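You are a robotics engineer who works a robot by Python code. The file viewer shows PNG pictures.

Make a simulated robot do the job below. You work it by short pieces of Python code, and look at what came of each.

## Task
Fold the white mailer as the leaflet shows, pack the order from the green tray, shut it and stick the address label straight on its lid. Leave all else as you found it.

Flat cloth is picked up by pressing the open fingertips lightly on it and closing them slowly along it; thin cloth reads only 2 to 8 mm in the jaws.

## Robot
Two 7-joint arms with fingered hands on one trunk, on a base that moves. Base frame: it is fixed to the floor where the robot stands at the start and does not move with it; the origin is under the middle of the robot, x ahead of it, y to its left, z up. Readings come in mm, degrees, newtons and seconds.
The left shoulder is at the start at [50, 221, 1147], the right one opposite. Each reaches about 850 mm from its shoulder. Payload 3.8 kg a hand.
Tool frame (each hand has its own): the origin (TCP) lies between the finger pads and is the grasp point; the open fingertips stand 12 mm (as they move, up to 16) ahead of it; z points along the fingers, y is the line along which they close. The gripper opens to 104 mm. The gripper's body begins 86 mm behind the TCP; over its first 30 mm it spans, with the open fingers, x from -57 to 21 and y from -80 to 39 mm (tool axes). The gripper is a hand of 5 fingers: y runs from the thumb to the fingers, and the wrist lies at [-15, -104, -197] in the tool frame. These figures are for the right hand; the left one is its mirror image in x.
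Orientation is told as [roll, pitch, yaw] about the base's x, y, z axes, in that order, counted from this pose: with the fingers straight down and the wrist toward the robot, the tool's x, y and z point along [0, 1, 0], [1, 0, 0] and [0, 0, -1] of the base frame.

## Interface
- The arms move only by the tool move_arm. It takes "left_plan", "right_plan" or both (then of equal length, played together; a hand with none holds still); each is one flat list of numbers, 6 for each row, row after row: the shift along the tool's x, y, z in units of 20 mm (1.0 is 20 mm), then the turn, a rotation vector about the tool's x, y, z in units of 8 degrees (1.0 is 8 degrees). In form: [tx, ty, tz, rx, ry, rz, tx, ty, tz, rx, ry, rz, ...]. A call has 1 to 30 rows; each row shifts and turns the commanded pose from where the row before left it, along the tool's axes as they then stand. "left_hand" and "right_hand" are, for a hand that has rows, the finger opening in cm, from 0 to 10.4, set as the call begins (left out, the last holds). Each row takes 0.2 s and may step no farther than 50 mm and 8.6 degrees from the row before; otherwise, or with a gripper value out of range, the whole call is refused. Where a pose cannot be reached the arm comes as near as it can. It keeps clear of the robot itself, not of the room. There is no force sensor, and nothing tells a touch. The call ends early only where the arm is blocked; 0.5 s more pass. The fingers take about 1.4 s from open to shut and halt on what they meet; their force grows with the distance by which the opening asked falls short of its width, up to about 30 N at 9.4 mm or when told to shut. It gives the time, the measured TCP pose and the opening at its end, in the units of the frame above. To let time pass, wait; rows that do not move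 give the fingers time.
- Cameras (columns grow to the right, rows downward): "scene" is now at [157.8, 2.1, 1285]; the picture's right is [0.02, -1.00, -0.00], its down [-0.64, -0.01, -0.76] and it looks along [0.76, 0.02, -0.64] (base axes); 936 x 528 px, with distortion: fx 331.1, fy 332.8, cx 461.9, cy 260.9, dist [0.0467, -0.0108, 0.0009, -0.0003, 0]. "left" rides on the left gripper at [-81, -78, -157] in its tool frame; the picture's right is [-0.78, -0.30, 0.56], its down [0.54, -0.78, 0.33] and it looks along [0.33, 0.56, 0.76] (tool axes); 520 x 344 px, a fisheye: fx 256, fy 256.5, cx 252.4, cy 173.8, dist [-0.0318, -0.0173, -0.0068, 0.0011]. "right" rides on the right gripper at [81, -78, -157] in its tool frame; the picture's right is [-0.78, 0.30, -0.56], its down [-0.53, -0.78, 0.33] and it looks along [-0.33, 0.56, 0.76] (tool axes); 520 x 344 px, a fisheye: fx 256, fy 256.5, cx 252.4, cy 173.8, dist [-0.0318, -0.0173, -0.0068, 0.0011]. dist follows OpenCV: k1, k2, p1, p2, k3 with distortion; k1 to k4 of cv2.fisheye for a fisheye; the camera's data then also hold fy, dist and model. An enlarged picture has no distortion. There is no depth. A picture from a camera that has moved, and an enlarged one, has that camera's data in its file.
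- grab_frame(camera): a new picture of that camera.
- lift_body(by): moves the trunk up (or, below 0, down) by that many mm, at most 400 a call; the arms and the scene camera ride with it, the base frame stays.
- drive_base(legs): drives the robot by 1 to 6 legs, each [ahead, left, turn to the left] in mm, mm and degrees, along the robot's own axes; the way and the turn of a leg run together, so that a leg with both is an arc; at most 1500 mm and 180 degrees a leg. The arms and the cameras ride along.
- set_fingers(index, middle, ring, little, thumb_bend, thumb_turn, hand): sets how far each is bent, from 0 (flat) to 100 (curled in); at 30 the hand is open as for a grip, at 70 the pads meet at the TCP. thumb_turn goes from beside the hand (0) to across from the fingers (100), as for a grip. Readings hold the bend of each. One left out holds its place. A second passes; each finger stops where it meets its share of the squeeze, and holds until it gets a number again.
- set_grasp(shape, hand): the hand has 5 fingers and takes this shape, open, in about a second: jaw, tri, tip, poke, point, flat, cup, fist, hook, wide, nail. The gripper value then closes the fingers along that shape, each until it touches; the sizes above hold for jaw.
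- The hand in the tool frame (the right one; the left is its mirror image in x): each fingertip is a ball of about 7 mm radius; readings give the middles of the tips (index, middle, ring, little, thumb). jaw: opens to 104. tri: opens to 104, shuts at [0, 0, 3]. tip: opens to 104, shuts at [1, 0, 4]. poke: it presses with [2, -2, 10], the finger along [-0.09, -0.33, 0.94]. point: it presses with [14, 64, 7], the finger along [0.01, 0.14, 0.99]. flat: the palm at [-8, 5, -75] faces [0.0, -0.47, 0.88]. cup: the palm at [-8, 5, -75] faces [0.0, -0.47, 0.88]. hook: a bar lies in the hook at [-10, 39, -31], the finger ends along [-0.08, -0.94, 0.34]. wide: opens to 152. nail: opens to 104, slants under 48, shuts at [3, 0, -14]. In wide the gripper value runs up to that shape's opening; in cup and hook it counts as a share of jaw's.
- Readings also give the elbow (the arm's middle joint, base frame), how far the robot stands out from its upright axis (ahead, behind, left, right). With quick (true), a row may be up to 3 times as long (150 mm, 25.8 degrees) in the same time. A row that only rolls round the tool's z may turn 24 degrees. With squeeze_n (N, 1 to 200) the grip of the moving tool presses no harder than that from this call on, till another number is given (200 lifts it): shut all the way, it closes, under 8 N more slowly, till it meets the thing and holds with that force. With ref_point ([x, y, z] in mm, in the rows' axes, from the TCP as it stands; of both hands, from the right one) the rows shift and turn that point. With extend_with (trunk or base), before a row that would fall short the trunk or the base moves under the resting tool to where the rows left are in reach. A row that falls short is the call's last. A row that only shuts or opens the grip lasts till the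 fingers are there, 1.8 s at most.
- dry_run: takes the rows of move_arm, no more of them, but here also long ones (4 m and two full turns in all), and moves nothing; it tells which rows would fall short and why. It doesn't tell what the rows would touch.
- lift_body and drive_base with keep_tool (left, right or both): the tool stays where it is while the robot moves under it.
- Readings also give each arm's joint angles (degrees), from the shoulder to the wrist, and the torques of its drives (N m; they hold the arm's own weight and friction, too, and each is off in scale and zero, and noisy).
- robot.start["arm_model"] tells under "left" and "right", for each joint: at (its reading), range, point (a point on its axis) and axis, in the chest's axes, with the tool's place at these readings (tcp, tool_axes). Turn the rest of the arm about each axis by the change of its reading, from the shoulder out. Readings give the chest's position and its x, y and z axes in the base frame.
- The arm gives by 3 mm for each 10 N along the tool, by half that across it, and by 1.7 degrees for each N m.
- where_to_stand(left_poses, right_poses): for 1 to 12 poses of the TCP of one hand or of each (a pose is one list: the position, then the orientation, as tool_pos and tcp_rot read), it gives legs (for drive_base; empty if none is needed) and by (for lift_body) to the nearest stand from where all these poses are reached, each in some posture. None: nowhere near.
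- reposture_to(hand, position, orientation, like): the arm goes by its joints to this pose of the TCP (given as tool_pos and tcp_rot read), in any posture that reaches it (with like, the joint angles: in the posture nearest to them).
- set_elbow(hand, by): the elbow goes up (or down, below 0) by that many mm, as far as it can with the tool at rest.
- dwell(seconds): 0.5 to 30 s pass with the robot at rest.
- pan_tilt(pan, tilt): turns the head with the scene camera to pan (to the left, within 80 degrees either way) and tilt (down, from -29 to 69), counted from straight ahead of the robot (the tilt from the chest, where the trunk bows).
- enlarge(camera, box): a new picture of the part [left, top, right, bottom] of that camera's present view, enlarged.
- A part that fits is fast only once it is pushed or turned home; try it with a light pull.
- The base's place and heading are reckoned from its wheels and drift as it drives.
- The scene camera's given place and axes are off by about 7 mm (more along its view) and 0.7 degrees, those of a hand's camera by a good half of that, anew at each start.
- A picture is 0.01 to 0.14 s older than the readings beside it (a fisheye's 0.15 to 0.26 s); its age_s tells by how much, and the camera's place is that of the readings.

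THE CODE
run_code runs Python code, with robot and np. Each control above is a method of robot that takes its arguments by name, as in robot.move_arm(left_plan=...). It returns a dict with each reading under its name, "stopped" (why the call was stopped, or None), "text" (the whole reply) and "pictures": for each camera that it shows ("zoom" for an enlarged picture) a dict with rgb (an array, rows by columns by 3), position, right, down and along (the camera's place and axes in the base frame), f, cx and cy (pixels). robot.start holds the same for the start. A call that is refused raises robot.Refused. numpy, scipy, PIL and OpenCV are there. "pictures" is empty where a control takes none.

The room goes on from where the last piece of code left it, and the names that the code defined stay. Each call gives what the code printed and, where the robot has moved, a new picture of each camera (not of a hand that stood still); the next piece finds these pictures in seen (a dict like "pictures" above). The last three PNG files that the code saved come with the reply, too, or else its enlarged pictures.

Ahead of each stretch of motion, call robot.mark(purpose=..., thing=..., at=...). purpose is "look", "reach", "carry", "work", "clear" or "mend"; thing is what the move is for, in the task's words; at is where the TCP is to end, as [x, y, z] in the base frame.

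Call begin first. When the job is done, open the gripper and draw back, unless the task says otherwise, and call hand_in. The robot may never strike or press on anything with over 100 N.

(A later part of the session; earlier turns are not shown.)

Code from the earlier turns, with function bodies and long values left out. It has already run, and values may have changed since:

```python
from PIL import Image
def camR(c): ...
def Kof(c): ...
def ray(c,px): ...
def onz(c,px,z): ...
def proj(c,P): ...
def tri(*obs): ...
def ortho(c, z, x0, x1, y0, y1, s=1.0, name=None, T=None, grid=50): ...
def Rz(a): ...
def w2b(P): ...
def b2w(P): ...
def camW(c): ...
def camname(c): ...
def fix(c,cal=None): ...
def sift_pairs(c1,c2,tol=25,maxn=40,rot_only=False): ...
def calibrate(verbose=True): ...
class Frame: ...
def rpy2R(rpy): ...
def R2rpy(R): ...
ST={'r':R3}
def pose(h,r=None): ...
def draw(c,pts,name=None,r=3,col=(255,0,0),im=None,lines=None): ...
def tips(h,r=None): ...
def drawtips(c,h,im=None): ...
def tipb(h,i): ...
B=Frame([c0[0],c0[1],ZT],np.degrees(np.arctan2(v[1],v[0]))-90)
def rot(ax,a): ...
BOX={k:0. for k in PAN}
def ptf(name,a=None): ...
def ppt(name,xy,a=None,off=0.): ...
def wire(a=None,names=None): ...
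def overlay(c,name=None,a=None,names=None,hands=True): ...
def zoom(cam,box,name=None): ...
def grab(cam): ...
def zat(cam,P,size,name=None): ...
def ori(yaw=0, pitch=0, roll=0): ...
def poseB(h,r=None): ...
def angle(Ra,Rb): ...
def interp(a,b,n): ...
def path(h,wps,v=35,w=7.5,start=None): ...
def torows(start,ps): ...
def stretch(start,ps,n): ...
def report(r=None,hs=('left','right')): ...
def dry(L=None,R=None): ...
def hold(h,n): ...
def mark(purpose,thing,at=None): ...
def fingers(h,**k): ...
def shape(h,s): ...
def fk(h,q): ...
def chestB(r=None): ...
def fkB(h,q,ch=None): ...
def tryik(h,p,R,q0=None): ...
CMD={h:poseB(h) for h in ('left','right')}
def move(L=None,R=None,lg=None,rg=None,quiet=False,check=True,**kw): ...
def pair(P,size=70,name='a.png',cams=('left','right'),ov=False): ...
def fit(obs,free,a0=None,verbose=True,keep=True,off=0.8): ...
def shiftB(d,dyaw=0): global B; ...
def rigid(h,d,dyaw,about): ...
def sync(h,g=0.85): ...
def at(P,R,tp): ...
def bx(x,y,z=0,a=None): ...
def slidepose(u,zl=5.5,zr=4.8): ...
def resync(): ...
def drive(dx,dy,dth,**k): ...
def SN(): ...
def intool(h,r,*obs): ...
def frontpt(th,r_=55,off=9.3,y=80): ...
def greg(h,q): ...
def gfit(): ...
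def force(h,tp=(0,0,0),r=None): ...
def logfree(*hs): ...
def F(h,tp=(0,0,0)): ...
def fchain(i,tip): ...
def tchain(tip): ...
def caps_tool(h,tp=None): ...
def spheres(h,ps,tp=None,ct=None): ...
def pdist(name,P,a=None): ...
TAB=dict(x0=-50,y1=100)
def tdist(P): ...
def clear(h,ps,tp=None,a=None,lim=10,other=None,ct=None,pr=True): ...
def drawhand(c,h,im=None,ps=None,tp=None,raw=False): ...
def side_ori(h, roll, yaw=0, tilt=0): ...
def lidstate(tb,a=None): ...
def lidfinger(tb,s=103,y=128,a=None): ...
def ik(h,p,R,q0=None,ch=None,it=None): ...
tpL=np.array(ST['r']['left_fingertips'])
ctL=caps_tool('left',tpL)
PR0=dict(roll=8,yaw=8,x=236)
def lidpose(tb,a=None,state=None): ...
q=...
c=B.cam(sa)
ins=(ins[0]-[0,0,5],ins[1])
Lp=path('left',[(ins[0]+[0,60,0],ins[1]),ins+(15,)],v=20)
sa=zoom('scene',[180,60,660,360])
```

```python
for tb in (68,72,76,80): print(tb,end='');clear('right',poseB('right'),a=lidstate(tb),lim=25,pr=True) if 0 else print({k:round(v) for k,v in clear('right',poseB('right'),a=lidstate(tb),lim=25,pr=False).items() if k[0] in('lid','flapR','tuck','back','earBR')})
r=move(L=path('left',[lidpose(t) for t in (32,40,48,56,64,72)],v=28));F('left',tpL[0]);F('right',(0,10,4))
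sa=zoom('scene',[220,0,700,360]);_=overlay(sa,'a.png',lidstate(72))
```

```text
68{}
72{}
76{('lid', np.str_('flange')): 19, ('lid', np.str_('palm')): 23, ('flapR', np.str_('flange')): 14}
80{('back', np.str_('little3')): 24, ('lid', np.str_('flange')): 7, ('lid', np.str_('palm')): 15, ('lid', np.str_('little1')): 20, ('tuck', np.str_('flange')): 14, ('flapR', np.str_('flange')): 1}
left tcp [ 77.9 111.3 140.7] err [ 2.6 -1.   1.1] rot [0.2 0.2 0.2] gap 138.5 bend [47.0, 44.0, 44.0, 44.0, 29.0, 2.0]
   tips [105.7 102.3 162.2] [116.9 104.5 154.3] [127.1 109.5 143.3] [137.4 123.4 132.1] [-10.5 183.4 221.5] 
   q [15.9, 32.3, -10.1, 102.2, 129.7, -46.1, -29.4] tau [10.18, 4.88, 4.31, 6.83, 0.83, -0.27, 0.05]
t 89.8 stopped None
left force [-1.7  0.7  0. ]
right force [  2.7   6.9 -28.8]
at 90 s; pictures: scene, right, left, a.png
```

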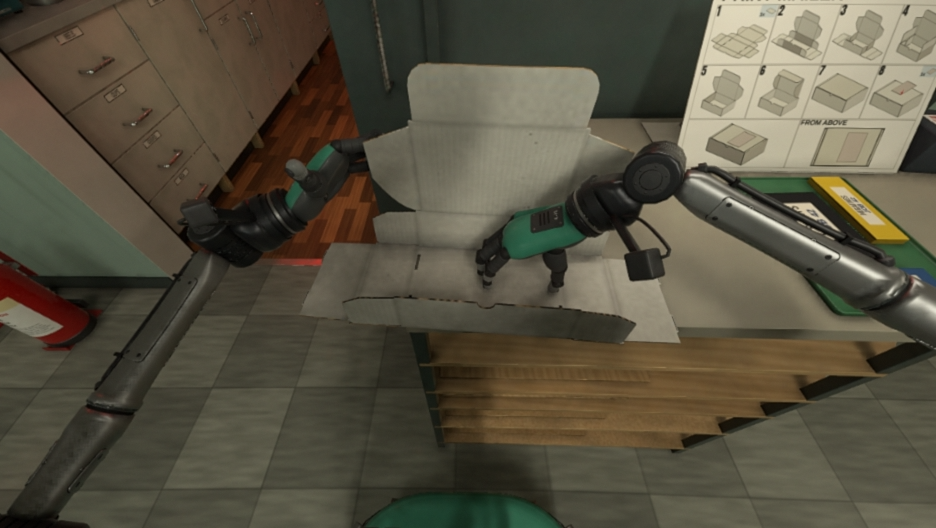

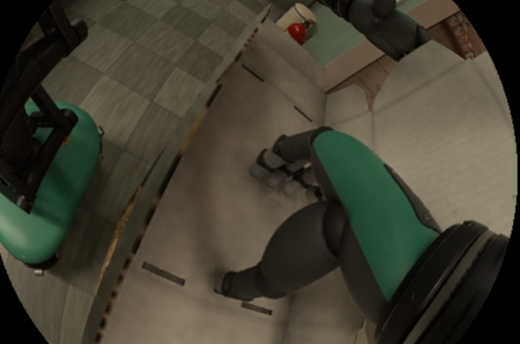

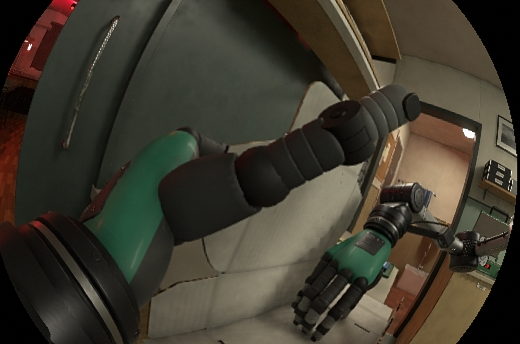

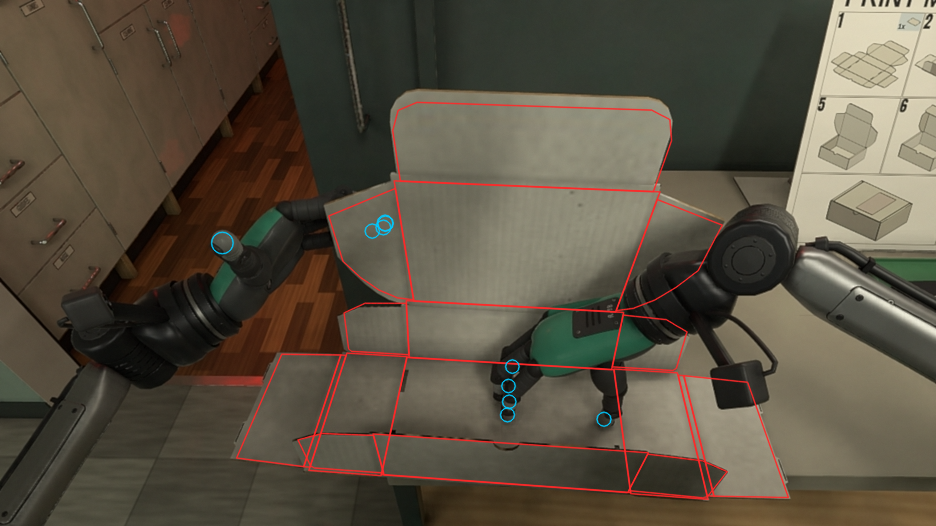

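```python
fit([(sa,(391,176),'lid',(286,104)),(sa,(660,184),'lid',(286,-104)),(sa,(324,208),'flapL',(257,163)),(sa,(363,304),'earBL',(136.5,156)),(sa,(410,303),'back',(142,104))],['back','lid','flapL'],a0=lidstate(72),keep=False)
c=B.cam(sa);print(onz(c,(800,467),0),onz(c,(930,473),0))
tpR9=np.array([[6,52,3.5],[-11,52,4],[-28,53,0],[-43,51,-16],[0,-52,2.5]]);ctR=caps_tool('right',tpR9)
for yaw,y in [(10,-218),(0,-215),(-10,-215),(20,-222)]:
    ps=(bx(9,y,13),ori(yaw+BOX['yaw'],0));q,ep,er,pts=ik('right',*ps);print(yaw,np.round(q),round(ep),np.round((ps[0]+tpR9@ps[1].T-[BOX['x'],BOX['y'],0])@Rz(BOX['yaw']))[[0,1,2,4],:2].tolist())
    for tb in (80,100,115,135): print('    ',tb,{(k[0],str(k[1])):round(v) for k,v in clear('right',ps,ct=ctR,a=lidstate(tb),lim=20,pr=False).items() if k[0] in('lid','flapR','tuck','back','earBR','earFR')})
```

```text
{'back': 76.9, 'lid': 16.6, 'flapL': 6.2} res [2.4 1.6 3.6 1.5 2.3]
[ -35.6 -288.8    0. ] [ -38.2 -407.6    0. ]
10 [  2.  51.  -3. 136.  36. -79.  31.] 0 [[59.0, -203.0], [62.0, -220.0], [66.0, -236.0], [-42.0, -227.0]]
     80 {('earBR', 'index3'): 20}
     100 {('earBR', 'index3'): 17, ('earBR', 'index1'): 15, ('earBR', 'index2'): 16}
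     115 {('earBR', 'index3'): 15, ('earBR', 'index1'): 12, ('earBR', 'index2'): 13}
     135 {('earBR', 'index3'): 15, ('earBR', 'index1'): 19, ('earBR', 'index2'): 14}
0 [ 21.  73. -28. 137.  37. -73.  61.] 0 [[61.0, -209.0], [61.0, -226.0], [62.0, -243.0], [-43.0, -215.0]]
     80 {}
     100 {('earBR', 'index1'): 19, ('earBR', 'index2'): 20}
     115 {('lid', 'cam'): 9, ('tuck', 'cam'): 6, ('earBR', 'index1'): 17, ('earBR', 'index2'): 18, ('flapR', 'cam'): 10}
     135 {('earBR', 'index2'): 20}
-10 [ 24.  68. -31. 137.  31. -83.  69.] 0 [[61.0, -218.0], [58.0, -235.0], [56.0, -252.0], [-42.0, -206.0]]
     80 {}
     100 {('lid', 'cam'): 12, ('tuck', 'cam'): 11, ('flapR', 'cam'): 15}
     115 {('lid', 'cam'): 0, ('lid', 'stalk'): 17, ('tuck', 'cam'): 1, ('tuck', 'stalk'): 17, ('flapR', 'cam'): 2, ('flapR', 'stalk'): 20}
     135 {}
20 [  0.  50.   2. 134.  45. -76.  17.] 0 [[56.0, -199.0], [62.0, -215.0], [68.0, -230.0], [-40.0, -240.0]]
     80 {('earBR', 'index3'): 18}
     100 {('earBR', 'index3'): 16, ('earBR', 'index1'): 15, ('earBR', 'index2'): 14}
     115 {('earBR', 'index3'): 12, ('earBR', 'index1'): 9, ('earBR', 'index2'): 10}
     135 {('earBR', 'index3'): 10, ('earBR', 'index1'): 15, ('earBR', 'index2'): 9}
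at 90 s; pictures: none, as the robot has not moved
```

```python
t1=zoom('scene',[600,280,800,390],'a.png');t2=zoom('scene',[340,290,500,380],'b.png')
def tabline(): return [[(TAB['x0'],-600,0),(TAB['x0'],TAB['y1'],0),(490,TAB['y1'],0)]]
Image.fromarray(draw(B.cam(t1),None,lines=tabline(),im=overlay(t1,hands=False),col=(255,255,0))).save('a.png')
g=grab('scene');Image.fromarray(draw(B.cam(g),None,lines=tabline(),col=(255,255,0))).save('c.png')
```

```text
at 90 s; pictures: b.png, a.png, c.png
```

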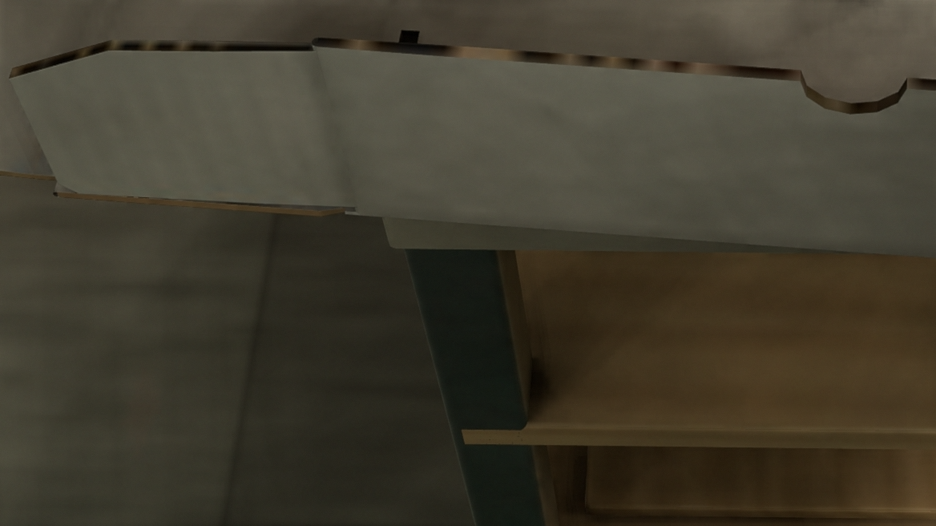

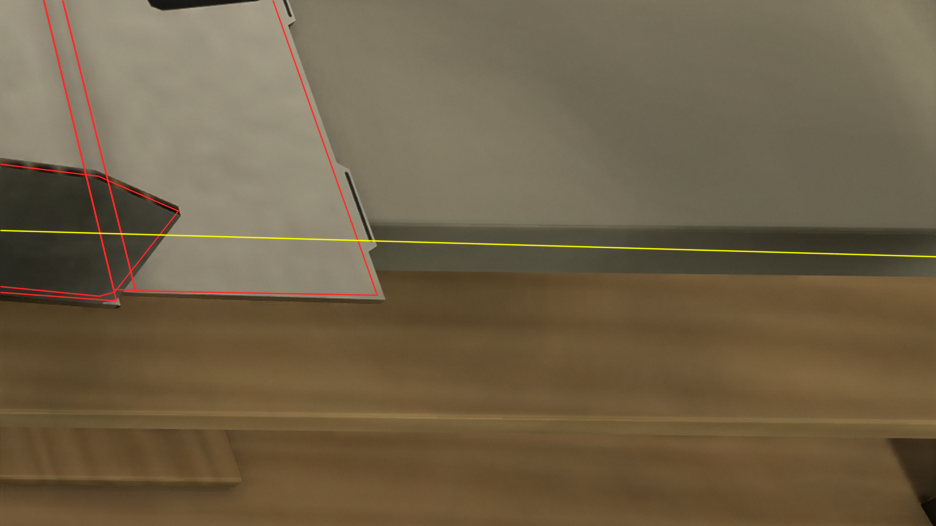

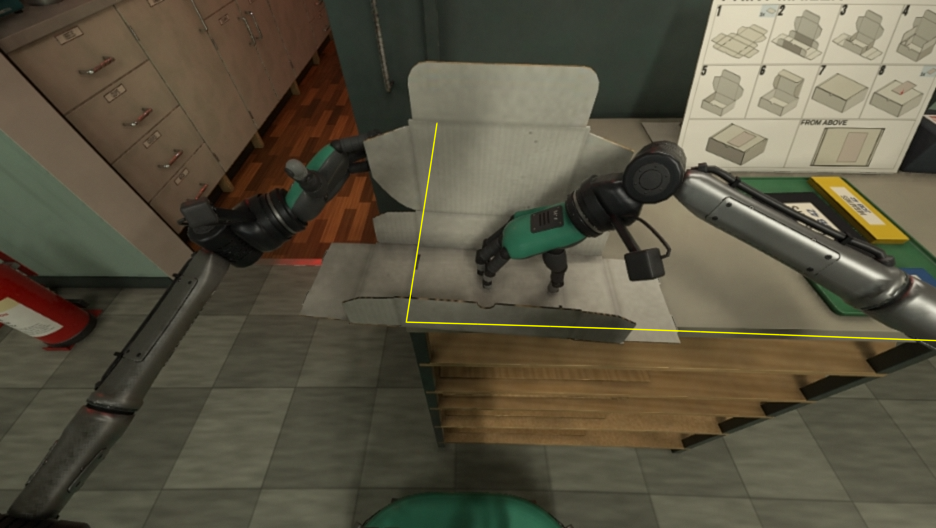

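```python
TAB.update(x0=-46,y1=105)
def relaxpose(tb,el):
    a=dict(BOX);a.update(back=tb,lid=0.5*el,flapL=0.2*el);return lidpose(tb+0.3*el,state=a)
mark('work','back wall and lid of the white mailer',relaxpose(28,0)[0])
r=move(L=path('left',[relaxpose(58,28),relaxpose(43,14),relaxpose(28,0)],v=35));F('left',tpL[0])
sa=zoom('scene',[220,0,700,360]);_=overlay(sa,'a.png',dict(BOX,back=28))
```

```text
left tcp [209.1 105.7  52.4] err [-0.   1.9  0.2] rot [0.2 0.3 0.3] gap 136.7 bend [44.0, 44.0, 44.0, 44.0, 29.0, 2.0]
   tips [246.5 101.5  69.8] [251.3 101.4  52.7] [256.  106.4  37.6] [260.6 119.3  22.2] [148.4 183.  151.9] 
   q [37.7, 19.6, -19.5, 61.5, 128.9, -49.6, -24.7] tau [14.57, 2.36, 3.61, 7.23, 0.7, -0.24, -0.03]
t 91.8 stopped None
left force [ 0.2  0.1 -0.3]
at 92 s; pictures: scene, right, left, a.png
```

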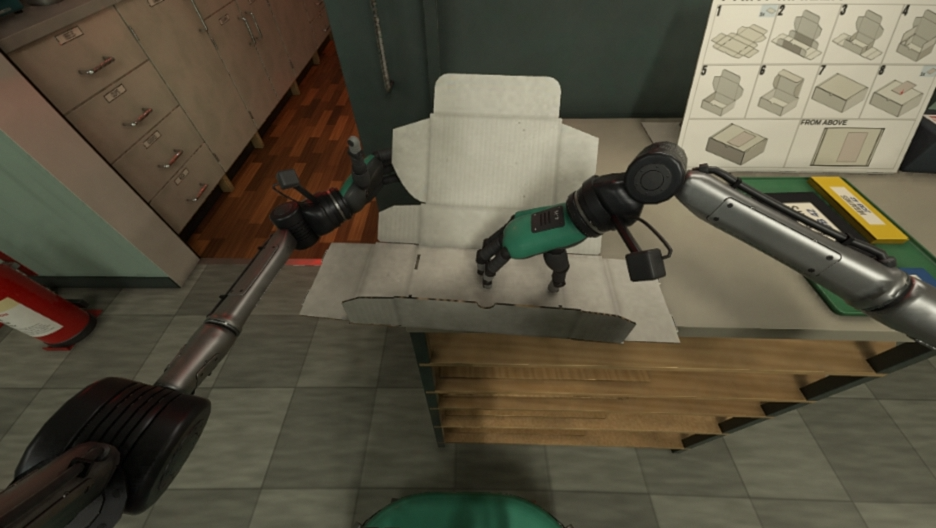

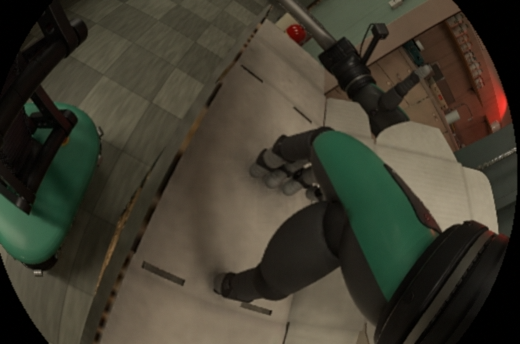

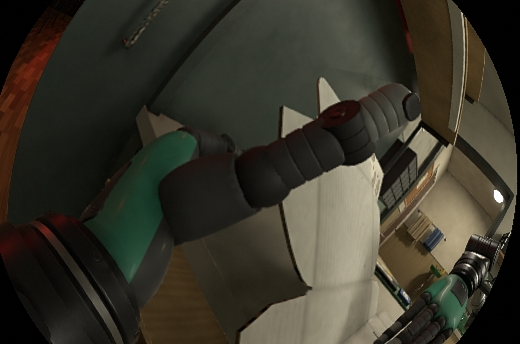

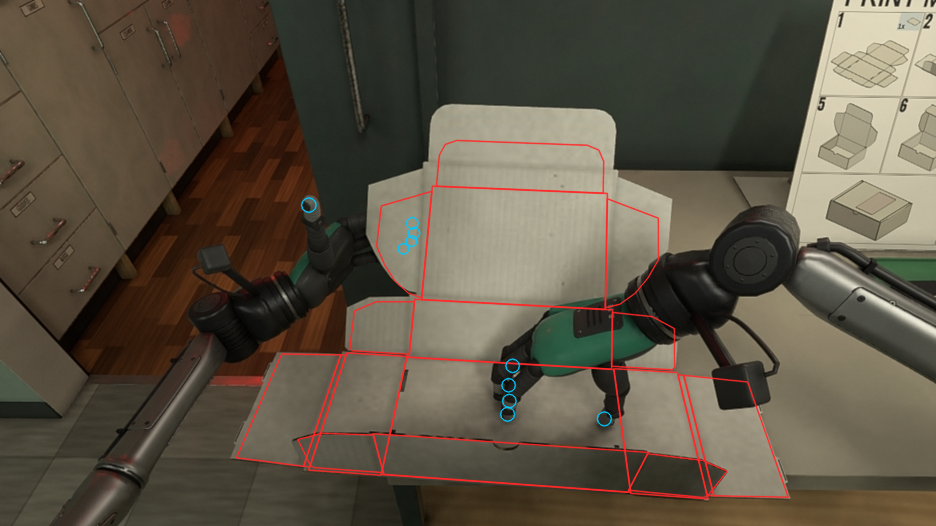

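```python
gl=grab('left');zl9=zoom('left',[200,220,324,344],'b.png')
a=fit([(sa,(423,161),'lid',(286,104)),(sa,(619,168),'lid',(286,-104)),(sa,(369,185),'flapL',(257,163)),(sa,(672,198),'flapR',(257,-163)),(sa,(369,296),'earBL',(136.5,156)),(sa,(348,307),'earBL',(124,180)),(gl,(282,107),'flapL',(257,163)),(gl,(311,289),'flapL',(144,104)),(gl,(258,309),'earBL',(136.5,156))],['back','lid','flapL'],a0=dict(BOX,back=40),keep=True)
hp=(bx(11,-219,13.5),ori(12+BOX['yaw'],0))
Rp=path('right',[(CMD['right'][0]+[0,0,28],None,14),(bx(8,-140,30),ori(50,0)),(hp[0]+[0,0,14],hp[1]),(hp[0]+[0,0,-2],hp[1],8),(hp[0]+[0,0,-17],hp[1],5)],v=35)
for ps in Rp[2:-3]: clear('right',ps,ct=ctR,lim=8)
mark('reach','right side panel of the white mailer',hp[0])
r=move(R=Rp,rg=8.6);F('right',(0,0,4))
sa=zoom('scene',[220,0,700,360]);_=overlay(sa,'a.png')
```

```text
{'back': 38.3, 'lid': 8.7, 'flapL': -4.4} res [1.9 1.2 3.6 2.4 5.3 4.  4.2 0.7 8.5]
   right 
   right 
   right 
   right 
   right 
   right 
   right 
   right 
   right 
   right 
   right 
   right inR/middle3 6, inR/index3 7, inR/thumb3 7
   right inR/middle3 -2, inR/index3 -1, inR/thumb3 -1, table/middle3 0, table/index3 1, table/thumb3 1, inR/ring3 2, table/ring3 4, spR/index3 7
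right tcp [  15.7 -230.4   11.7] err [ 3.5  2.2 15.2] rot [-0.4 -0.7  0.2] gap 85.2 bend [37.0, 38.0, 37.0, 38.0, 37.0, 99.0]
   tips [  65.  -216.2    8.1] [  66.5 -233.8    9.5] [  69.8 -249.5   11.1] [  70.5 -264.5   26.6] [ -35.8 -239.     8.5] 
   q [36.9, 83.2, -45.4, 134.9, 44.7, -56.8, 52.4] tau [-4.69, 5.49, -5.27, 0.4, 1.59, -1.57, -0.25]
t 96.0 stopped None
right force [ -1.1   1.1 -31.9]
at 96 s; pictures: scene, right, b.png, a.png
```

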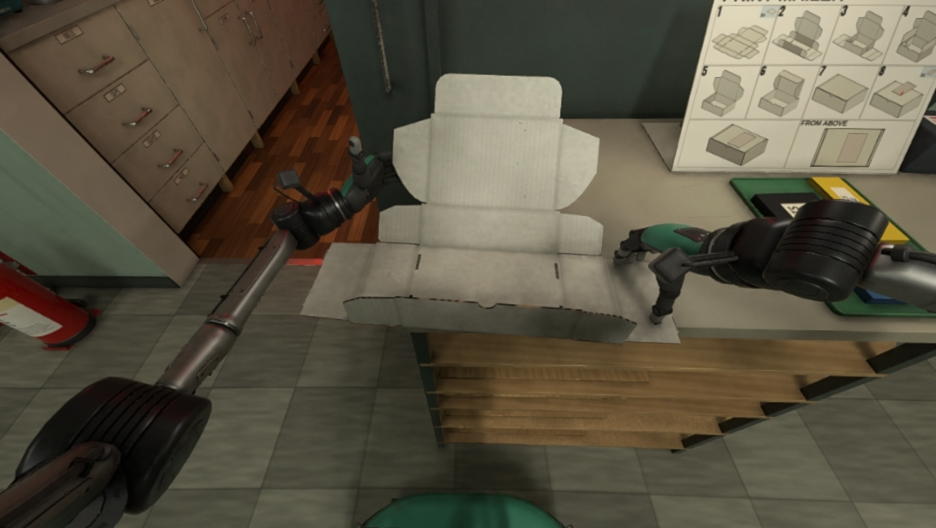

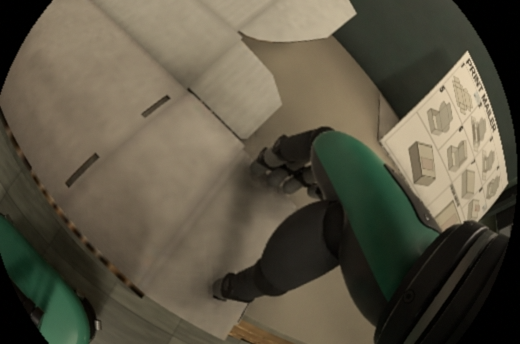

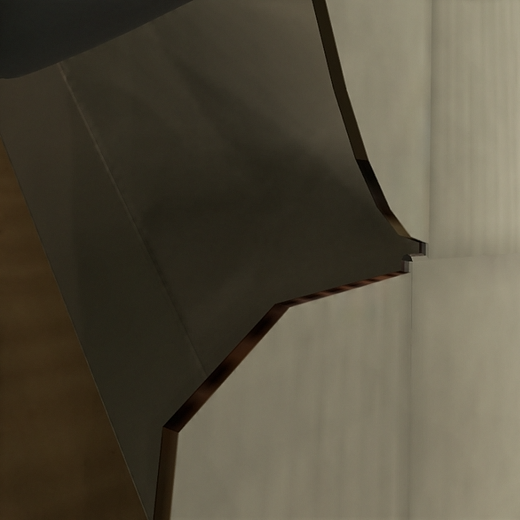

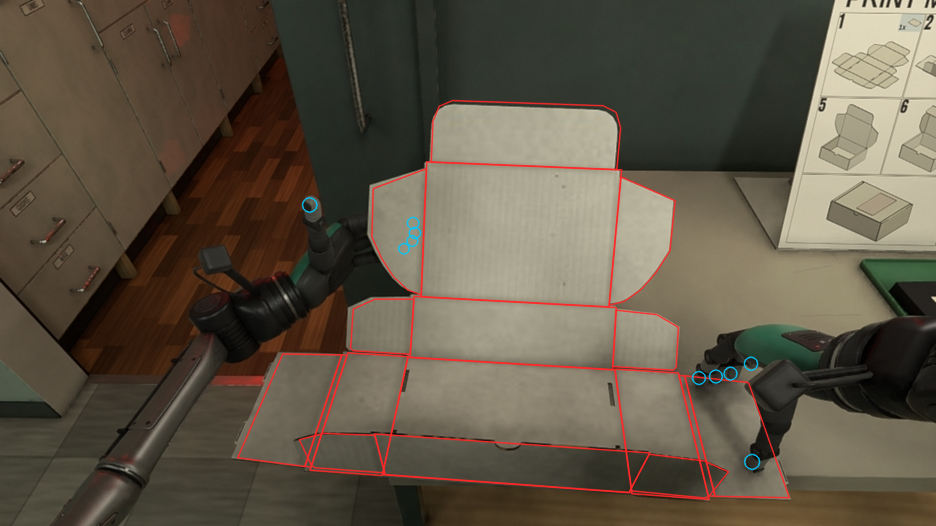

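```python
BOX['flapL']=0.
def loadpose(tb,f=1.):
    a=dict(BOX);a.update(back=tb,lid=6+13*f,flapL=7*f);return lidpose(tb,state=a),a
mark('work','back wall and lid of the white mailer',loadpose(131)[0][0])
r=move(L=path('left',[loadpose(t,f)[0] for t,f in ((38,0),(48,.25),(58,.5),(68,.75),(78,1),(87,1),(96,1),(105,1))],v=30));F('left',tpL[0]);F('right',(0,0,4))
sa=zoom('scene',[220,40,700,400]);_=overlay(sa,'a.png',loadpose(105)[1])
```

```text
left tcp [  3.2 121.1 121.7] err [ 2.7 -0.3 -1. ] rot [0.1 0.4 0.1] gap 139.5 bend [43.0, 44.0, 44.0, 44.0, 29.0, 2.0]
   tips [ 27.4 106.7 153.5] [ 37.8 108.5 142.9] [ 50.4 115.  134.4] [ 63.6 129.1 127.5] [-96.7 190.8 190.4] 
   q [3.3, 34.1, -2.5, 111.3, 130.7, -54.4, -43.3] tau [6.87, 4.68, 4.06, 6.44, 0.65, -0.21, -0.03]
t 99.7 stopped None
left force [-1.   0.1 -1.1]
right force [ -0.2   0.9 -31.7]
at 100 s; pictures: scene, left, a.png
```

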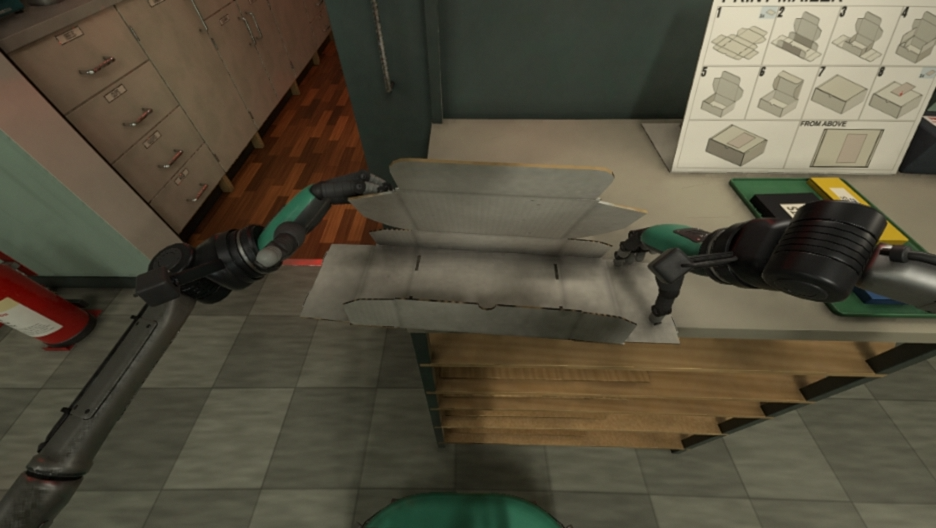

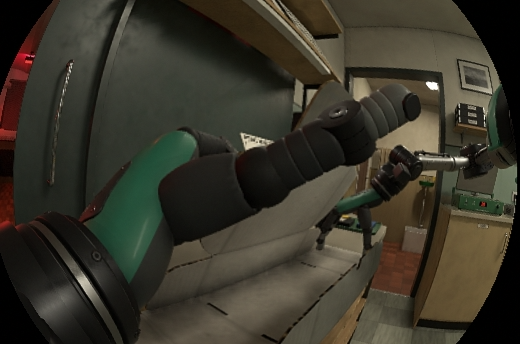

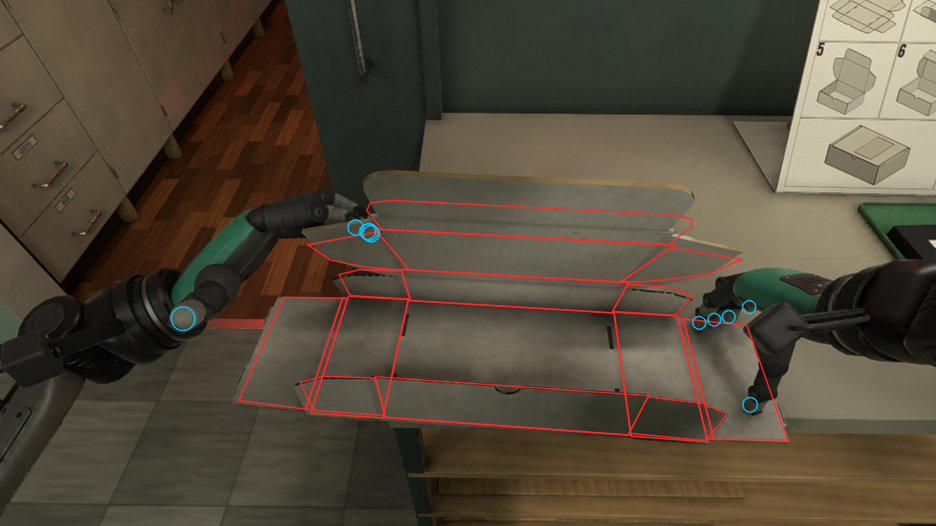

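```python
a=fit([(sa,(675,231),'lid',(286,-104)),(sa,(741,248),'flapR',(257,-163)),(sa,(692,296),'earBR',(124,-180)),(sa,(673,287),'earBR',(136.5,-156)),(sa,(336,277),'earBL',(124,180)),(sa,(352,270),'earBL',(136.5,156)),(sa,(301,231),'flapL',(257,163))],['back','lid','flapL'],a0=loadpose(105)[1],keep=False,off=0)
r=move(L=path('left',[loadpose(t)[0] for t in (113,120,127)],v=20));F('left',tpL[0])
sa=zoom('scene',[220,80,700,440]);_=overlay(sa,'a.png',loadpose(127)[1])
gr=zat('right',bx(20,-150,50),200);_=overlay(gr,'b.png',loadpose(127)[1])
```

```text
{'back': 106.4, 'lid': 13.1, 'flapL': 4.5} res [0.4 0.6 0.3 1.8 3.1 6.3 5.2]
left tcp [-43.  127.9  83.8] err [ 2.6 -0.4 -0.5] rot [ 0.3 -0.1  0.5] gap 141.0 bend [43.0, 44.0, 44.0, 44.0, 29.0, 2.0]
   tips [-23.7 108.5 115.6] [-13.6 112.6 108.1] [  1.  117.7 103.6] [ 15.8 131.6 100.7] [-150.4  196.1  141.7] 
   q [-4.6, 33.1, 1.7, 113.5, 129.2, -62.7, -56.4] tau [5.41, 5.15, 3.21, 6.34, 0.62, -0.31, 0.02]
t 100.9 stopped None
left force [-1.1 -0.6 -1.6]
at 101 s; pictures: scene, left, a.png, b.png
```

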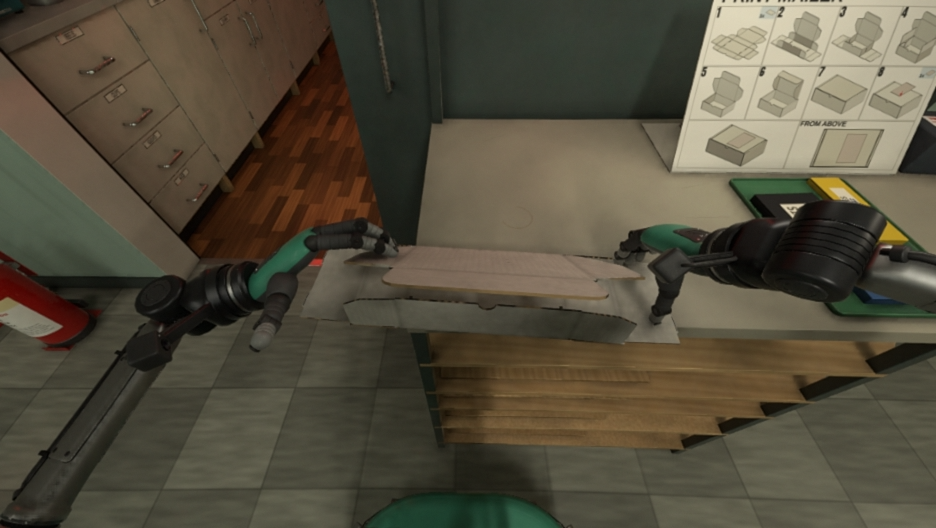

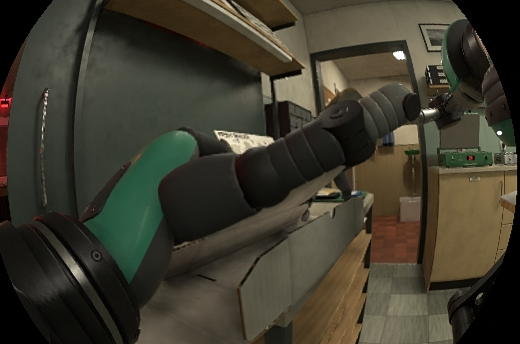

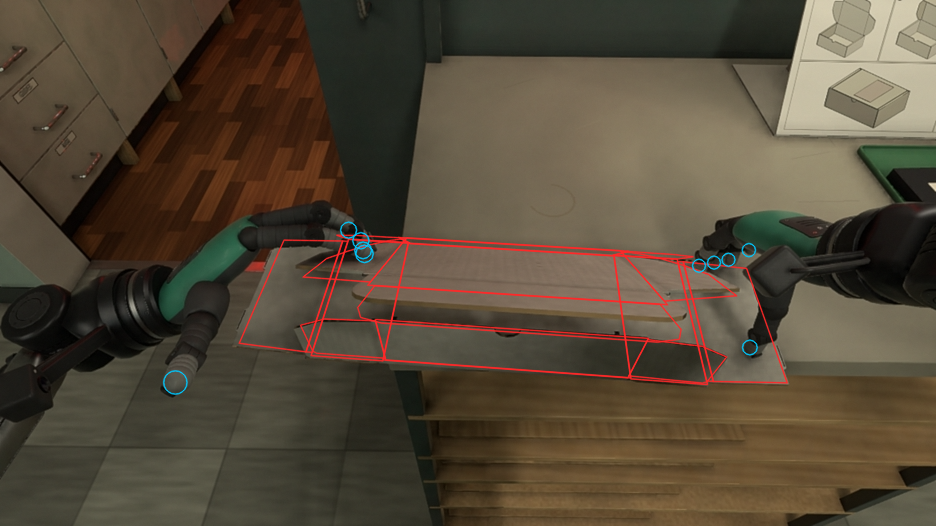

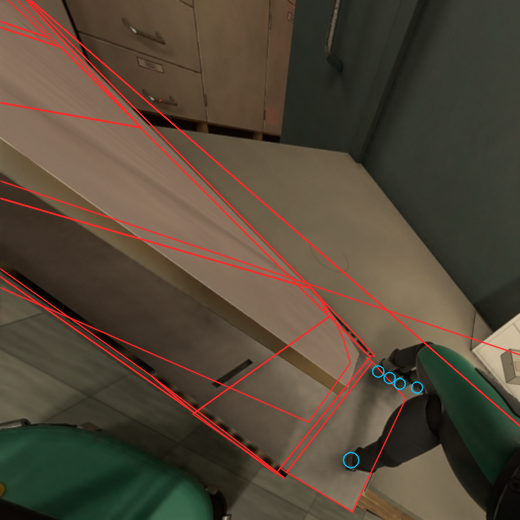

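```python
ob=[(sa,(667,290),'lid',(286,-104)),(sa,(738,288),'flapR',(257,-163)),(sa,(683,320),'tuck',(343,-93)),(sa,(354,296),'tuck',(343,93)),(sa,(298,265),'flapL',(257,163))]
a=fit(ob,['back','lid','flapL'],a0=dict(BOX,back=125,lid=13),keep=False,off=0)
a=fit(ob,['back','flapL'],a0=dict(BOX,back=125,lid=13.5),keep=False,off=0)
d=131.5-a['back'];print(d)
r=move(L=path('left',[loadpose(127+d)[0]],v=8),quiet=True)
sa=zoom('scene',[220,80,700,440]);_=overlay(sa,'b.png',dict(BOX,back=131.5,lid=13.5,flapL=5))
mark('clear','back wall and lid of the white mailer',loadpose(78,0)[0][0])
r=move(L=path('left',[loadpose(t,f)[0] for t,f in ((122,.7),(111,.45),(100,.2),(89,0),(78,-.2))],v=30));F('left',tpL[0])
sa=zoom('scene',[220,0,700,360]);_=overlay(sa,'a.png',dict(BOX,back=90,lid=5))
```

```text
{'back': 129.6, 'lid': 11.8, 'flapL': 3.6} res [2.4 0.2 1.  3.1 2.3]
{'back': 128.4, 'flapL': 4.1} res [2.2 0.7 0.8 3.3 2.4]
3.0509625156726656
left tcp [110.6 109.4 137.4] err [ 4.6 -0.9 -0.2] rot [0.4 0.2 0.1] gap 140.0 bend [47.0, 44.0, 44.0, 44.0, 29.0, 2.0]
   tips [137.7  98.5 157.4] [148.4 101.5 151.8] [159.7 106.8 141.6] [170.5 120.7 131.1] [ 20.4 181.1 216.6] 
   q [23.9, 29.2, -12.7, 93.0, 128.6, -50.0, -32.0] tau [10.93, 4.52, 4.79, 6.97, 0.68, 0.09, 0.03]
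t 103.8 stopped None
left force [-0.2  1.  -0.6]
at 104 s; pictures: scene, left, b.png, a.png
```

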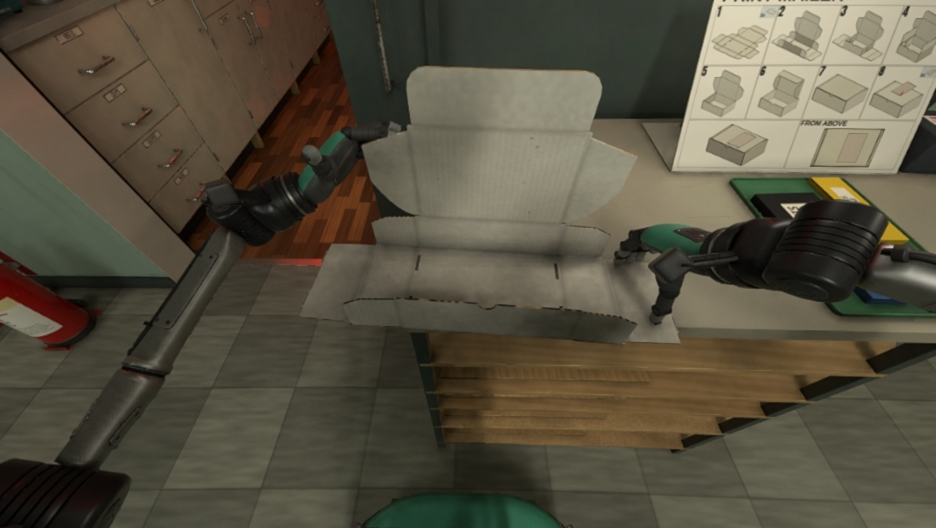

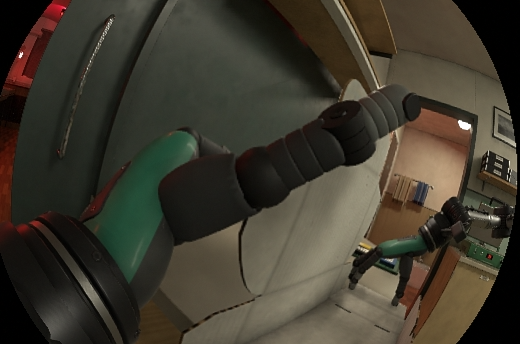

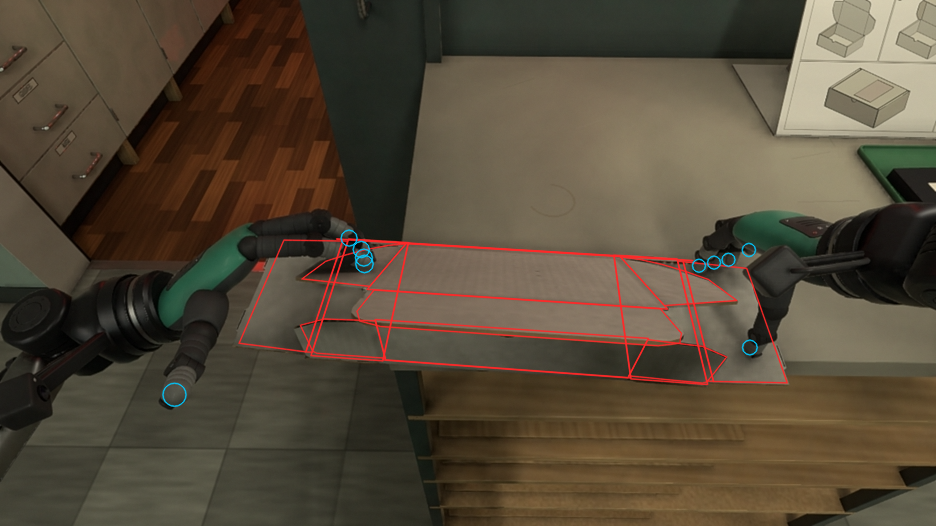

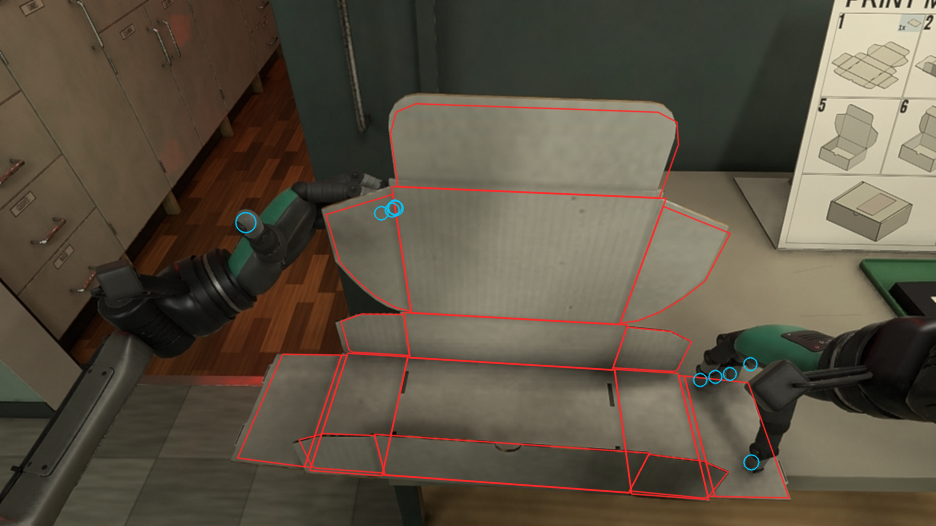

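```python
fit([(sa,(392,180),'lid',(286,104)),(sa,(665,191),'lid',(286,-104)),(sa,(730,226),'flapR',(257,-163)),(sa,(322,210),'flapL',(257,163)),(sa,(691,341),'earBR',(124,-180)),(sa,(671,331),'earBR',(136.5,-156)),(sa,(335,322),'earBL',(124,180)),(sa,(355,314),'earBL',(136.5,156)),(sa,(405,312),'back',(142,112)),(sa,(629,323),'back',(142,-112))],['back','lid','flapL'],a0=dict(BOX,back=90,lid=3),off=0)
sync('left',0.7)
mark('reach','left back ear of the white mailer',[40,230,110])
R_=side_ori('left',10,15,30)
Lp=path('left',[(CMD['left'][0]+[-5,65,-5],None),((80,235,110),R_)],v=30)
for ps in Lp: clear('left',ps,ct=ctL,lim=12)
r=move(L=Lp,quiet=True)
r=fingers('left',index=15,middle=95,ring=95,little=95,thumb_bend=60,thumb_turn=60)
r=robot.dwell(seconds=0.7);ST['r']=r;report(hs=['left']);print(r['left_fingertips'])
sa=zoom('scene',[150,40,630,400]);Image.fromarray(drawhand(sa,'left',overlay(sa))).save('a.png')
```

```text
{'back': 90.3, 'lid': 1.2, 'flapL': 2.2} res [0.8 0.7 1.9 3.7 0.4 0.3 5.6 6.  2.  2.3]
   left 
   left 
   left 
   left 
   left 
   left 
   left 
   left 
   left 
left [15.0, 80.0, 79.0, 71.0, 64.0, 28.0] [[-9.3, 79.8, -8.3], [9.7, -7.2, -17.5], [24.9, -8.7, -18.1], [40.2, 3.0, -10.8], [-70.7, -15.9, -21.5]] None
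left tcp [ 78.8 235.5 109.2] err [-1.2  0.5 -0.8] rot [-0.   0.2  0.2] gap 98.4 bend [16.0, 90.0, 89.0, 71.0, 37.0, 50.0]
   tips [154.2 251.6 133.1] [ 54.  269.3 118. ] [ 50.8 277.7 104.8] [ 79.3 265.7  83.7] [ 55.1 211.3 171.6] 
   q [-5.5, 83.1, -3.5, 119.6, 119.6, -9.5, 17.8] tau [7.91, 8.86, 8.01, 1.96, 0.1, 0.77, 0.06]
t 108.1 stopped None
[[-9.3, 79.8, -8.3], [9.2, -16.9, -38.2], [24.7, -20.5, -39.4], [37.5, 2.0, -12.3], [-66.7, -18.1, -16.3]]
at 108 s; pictures: scene, left, a.png
```

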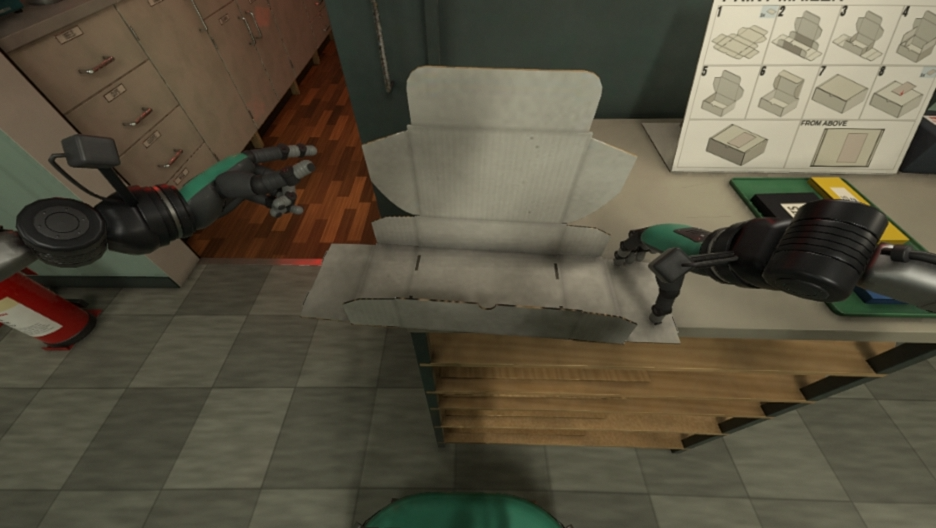

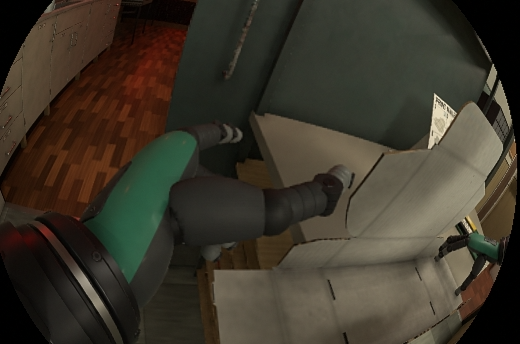

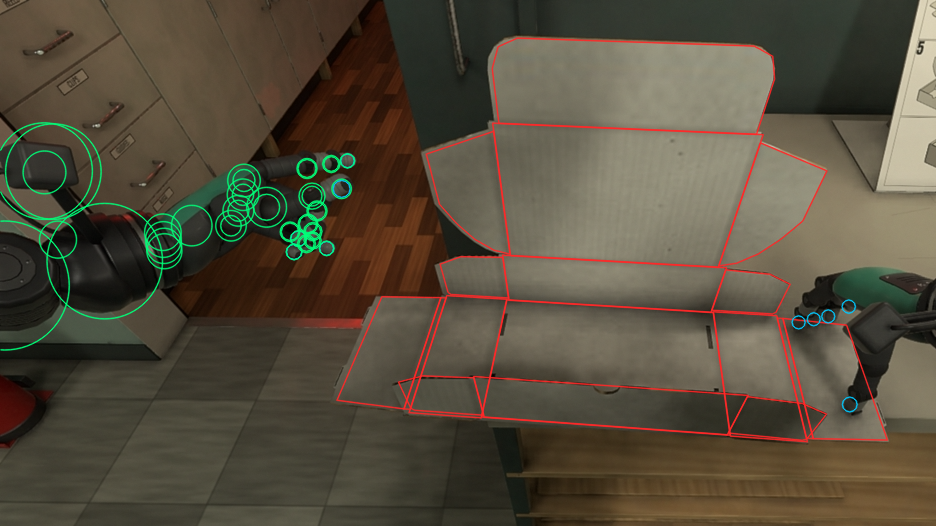

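```python
r=shape('left','point');r=fingers('left',index=14);report(hs=['left'])
tpL=np.array(r['left_fingertips']);ctL=caps_tool('left',tpL)
print(fchain(0,tpL[0]*[-1,1,1]))
```

```text
left point 0.1 [28.0, 96.0, 98.0, 95.0, 98.0, 59.0] [[-13.7, 63.8, 0.1], [9.2, -8.0, -51.6], [24.6, -8.9, -58.5], [36.8, -10.8, -60.7], [-18.7, 33.0, -27.2]] None
left [14.0, 100.0, 99.0, 100.0, 99.0, 87.0] [[-8.9, 80.9, -9.1], [9.0, -6.6, -57.1], [25.0, -10.7, -61.3], [38.2, -9.6, -67.4], [-17.7, 30.9, -25.9]] None
left tcp [ 78.8 235.5 109.3] err [-1.2  0.5 -0.7] rot [-0.   0.2  0.2] gap 38.7 bend [14.0, 100.0, 99.0, 100.0, 99.0, 87.0]
   tips [155.1 252.7 133.4] [ 59.7 286.8 129.2] [ 55.4 297.9 117.1] [ 55.5 310.1 109. ] [102.3 253.4 141.9] 
   q [-5.5, 83.1, -3.5, 119.6, 119.6, -9.5, 17.8] tau [7.54, 8.96, 7.97, 2.66, -0.01, 0.74, 0.02]
t 110.6 stopped None
[array([ 10.,  17., -86.]), array([  9.4,  53.4, -42.2]), array([  9.1,  69.4, -22.9]), array([ 8.9, 80.9, -9.1])]
at 111 s; pictures: scene, left
```

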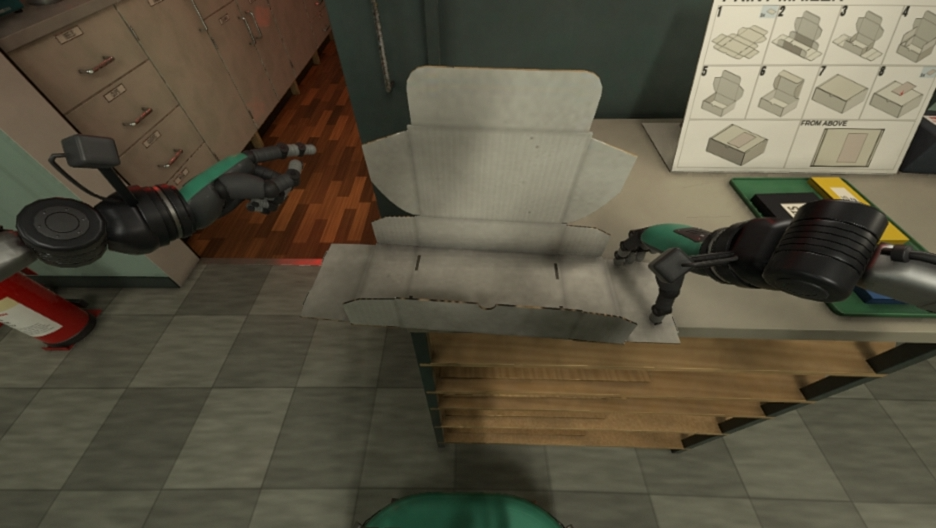

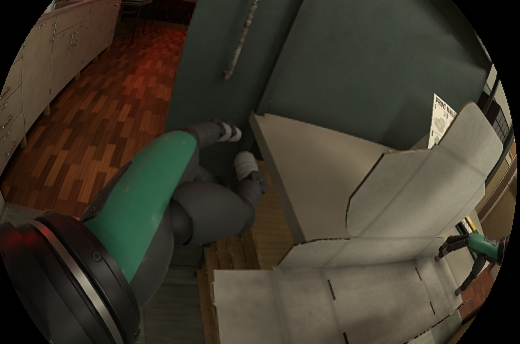

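```python
def unit(v): v=np.array(v,float);return v/np.linalg.norm(v)
def stick(d,n):
    u=unit([0,0.64,0.77]);b=np.array([0,u[2],-u[1]]);d=unit(d);n=np.array(n,float);n=unit(n-d*(n@d))
    return Rz(BOX['yaw'])@np.array([d,n,np.cross(d,n)]).T@np.array([u,b,np.cross(u,b)])
def earpose(h,ear,phi,R_,tip,r_=52,z=36,off=-8.6):
    a=dict(BOX);a[ear]=phi;sx=1 if ear[3]=='B' else -1;sy=1 if ear[4]=='L' else -1
    return at(ppt(ear,(sx*(73.5+z),sy*(112+r_)),a,off=off),R_,tip),a
RB=stick((0.05,-0.72,-0.69),(1,0,0.15));RF=stick((0.25,-0.68,-0.69),(1,-0.3,0.6))
q=None
for ear,R_ in (('earBL',RB),('earFL',RF)):
    for phi in (-8,0,30,60,90,115,140):
        ps,a=earpose('left',ear,phi,R_,tpL[0]);a[ear]=max(phi,0)
        if ear=='earFL': a['earBL']=95
        q,ep,er,pts=ik('left',*ps,q0=q);print(ear,phi,np.round(q),round(ep),end='');clear('left',ps,ct=ctL,a=a,lim=14)
```

```text
earBL -8 [-61. 127.  44.  89. 158. -55. -13.] 0   left earBL/index2 5, earBL/index3 7, earBL/index1 14
earBL 0 [-61. 125.  44.  91. 157. -55. -12.] 0   left earBL/index2 -2, earBL/index3 -0, earBL/index1 12
earBL 30 [-57. 121.  42.  98. 154. -52. -10.] 0   left earBL/index3 0, earBL/index2 5
earBL 60 [-55. 119.  40. 105. 151. -49.  -7.] 0   left earBL/index3 0, earBL/index2 10
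earBL 90 [-54. 120.  40. 109. 150. -45.  -3.] 0   left earBL/index3 0, earBL/index2 12
earBL 115 [-56. 122.  42. 110. 150. -42.  -1.] 0   left earBL/index3 0, earBL/index2 11
earBL 140 [-58. 126.  44. 108. 151. -40.   0.] 0   left earBL/index3 0, earBL/index2 8
earFL -8 [-47.  74.  37. 136. 106. -53.  -9.] 0   left earFL/index3 8, earFL/index2 11
earFL 0 [-37.  73.  29. 134. 104. -56.  -8.] 0   left earFL/index3 0, earFL/index2 4
earFL 30 [-29.  82.  19. 130. 109. -49.  -9.] 0   left earFL/index3 0, earFL/index2 9
earFL 60 [-35.  99.  21. 127. 122. -36. -14.] 0   left earFL/index3 0, earFL/index2 12
earFL 90 [-40. 108.  25. 126. 127. -29. -13.] 0   left earFL/index3 0, earFL/index2 11
earFL 115 [-42. 113.  26. 128. 127. -24. -10.] 0   left earFL/index3 0, earFL/index2 8, earFL/thumb3 11, front/thumb3 11
earFL 140 [-41. 117.  25. 131. 124. -20.  -4.] 0   left front/thumb3 -8, earFL/thumb3 -8, earFL/index3 0, earFL/index2 3, earFL/thumb2 7, front/thumb2 7, earFL/index1 8, earFL/middle1 13, front/middle1 13
at 111 s; pictures: none, as the robot has not moved
```

```python
sync('left');logfree('left')
RF=stick((0.05,-0.7,-0.7),(0.3,-0.7,0.7))
def ep_(ear,phi,R_,h='left',tip=None,**k): return earpose(h,ear,phi,R_,(tpL if h=='left' else tpR)[0] if tip is None else tip,**k)[0]
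p0=ep_('earBL',-10,RB)
Lp=path('left',[(p0[0]+[3,45,25],RB),p0+(18,)],v=35)
for ps in Lp: clear('left',ps,ct=ctL,lim=10)
mark('reach','left back ear of the white mailer',p0[0])
r=move(L=Lp)
mark('work','left back ear of the white mailer',ep_('earBL',140,RB)[0])
r=move(L=path('left',[ep_('earBL',t,RB) for t in (5,22,39,56,73,90,107,122,134,141)],v=20));F('left',tpL[0])
sa=zoom('scene',[330,170,530,330]);_=overlay(sa,'a.png',dict(BOX,earBL=135))
za=zat('left',bx(50,90,30),150);zb=zat('right',bx(50,90,30),150);Image.fromarray(np.hstack([overlay(za,None,dict(BOX,earBL=135)),overlay(zb,None,dict(BOX,earBL=135))])).save('b.png')
```

```text
left 
   left 
   left 
   left 
   left 
   left 
   left 
   left 
   left 
   left earBL/index3 9
   left earBL/index2 7, earBL/index3 8
left tcp [ 44.3 187.9  53.9] err [ 0.7 -0.2 -0.1] rot [-0.3 -0.  -0.1] gap 38.6 bend [14.0, 100.0, 99.0, 100.0, 99.0, 87.0]
   tips [111.  143.4  37.3] [ 75.9 226.2  84. ] [ 77.6 241.4  76.5] [ 84.2 252.9  70.3] [ 81.6 172.4  71.3] 
   q [49.7, 49.5, -37.4, 88.3, 103.7, -83.9, 13.4] tau [12.53, 5.51, 7.25, 4.33, 0.77, 0.34, -0.01]
t 113.4 stopped None
left tcp [-16.1 105.1  54.6] err [ 1.2 -1.1  0.9] rot [-0.2  0.1 -0. ] gap 33.2 bend [19.0, 100.0, 99.0, 100.0, 99.0, 87.0]
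   tips [40.6 59.3 40.1] [ 15.6 143.4  84.8] [ 17.3 158.6  77.3] [ 23.8 170.1  71.2] [21.3 89.6 71.9] 
   q [44.1, 51.6, -40.2, 107.9, 99.3, -73.9, 27.5] tau [11.79, 4.04, 7.31, 4.66, 0.67, 0.64, 0.0]
t 115.9 stopped None
left force [ 0.2 -0.   0.8]
at 116 s; pictures: scene, left, a.png, b.png
```

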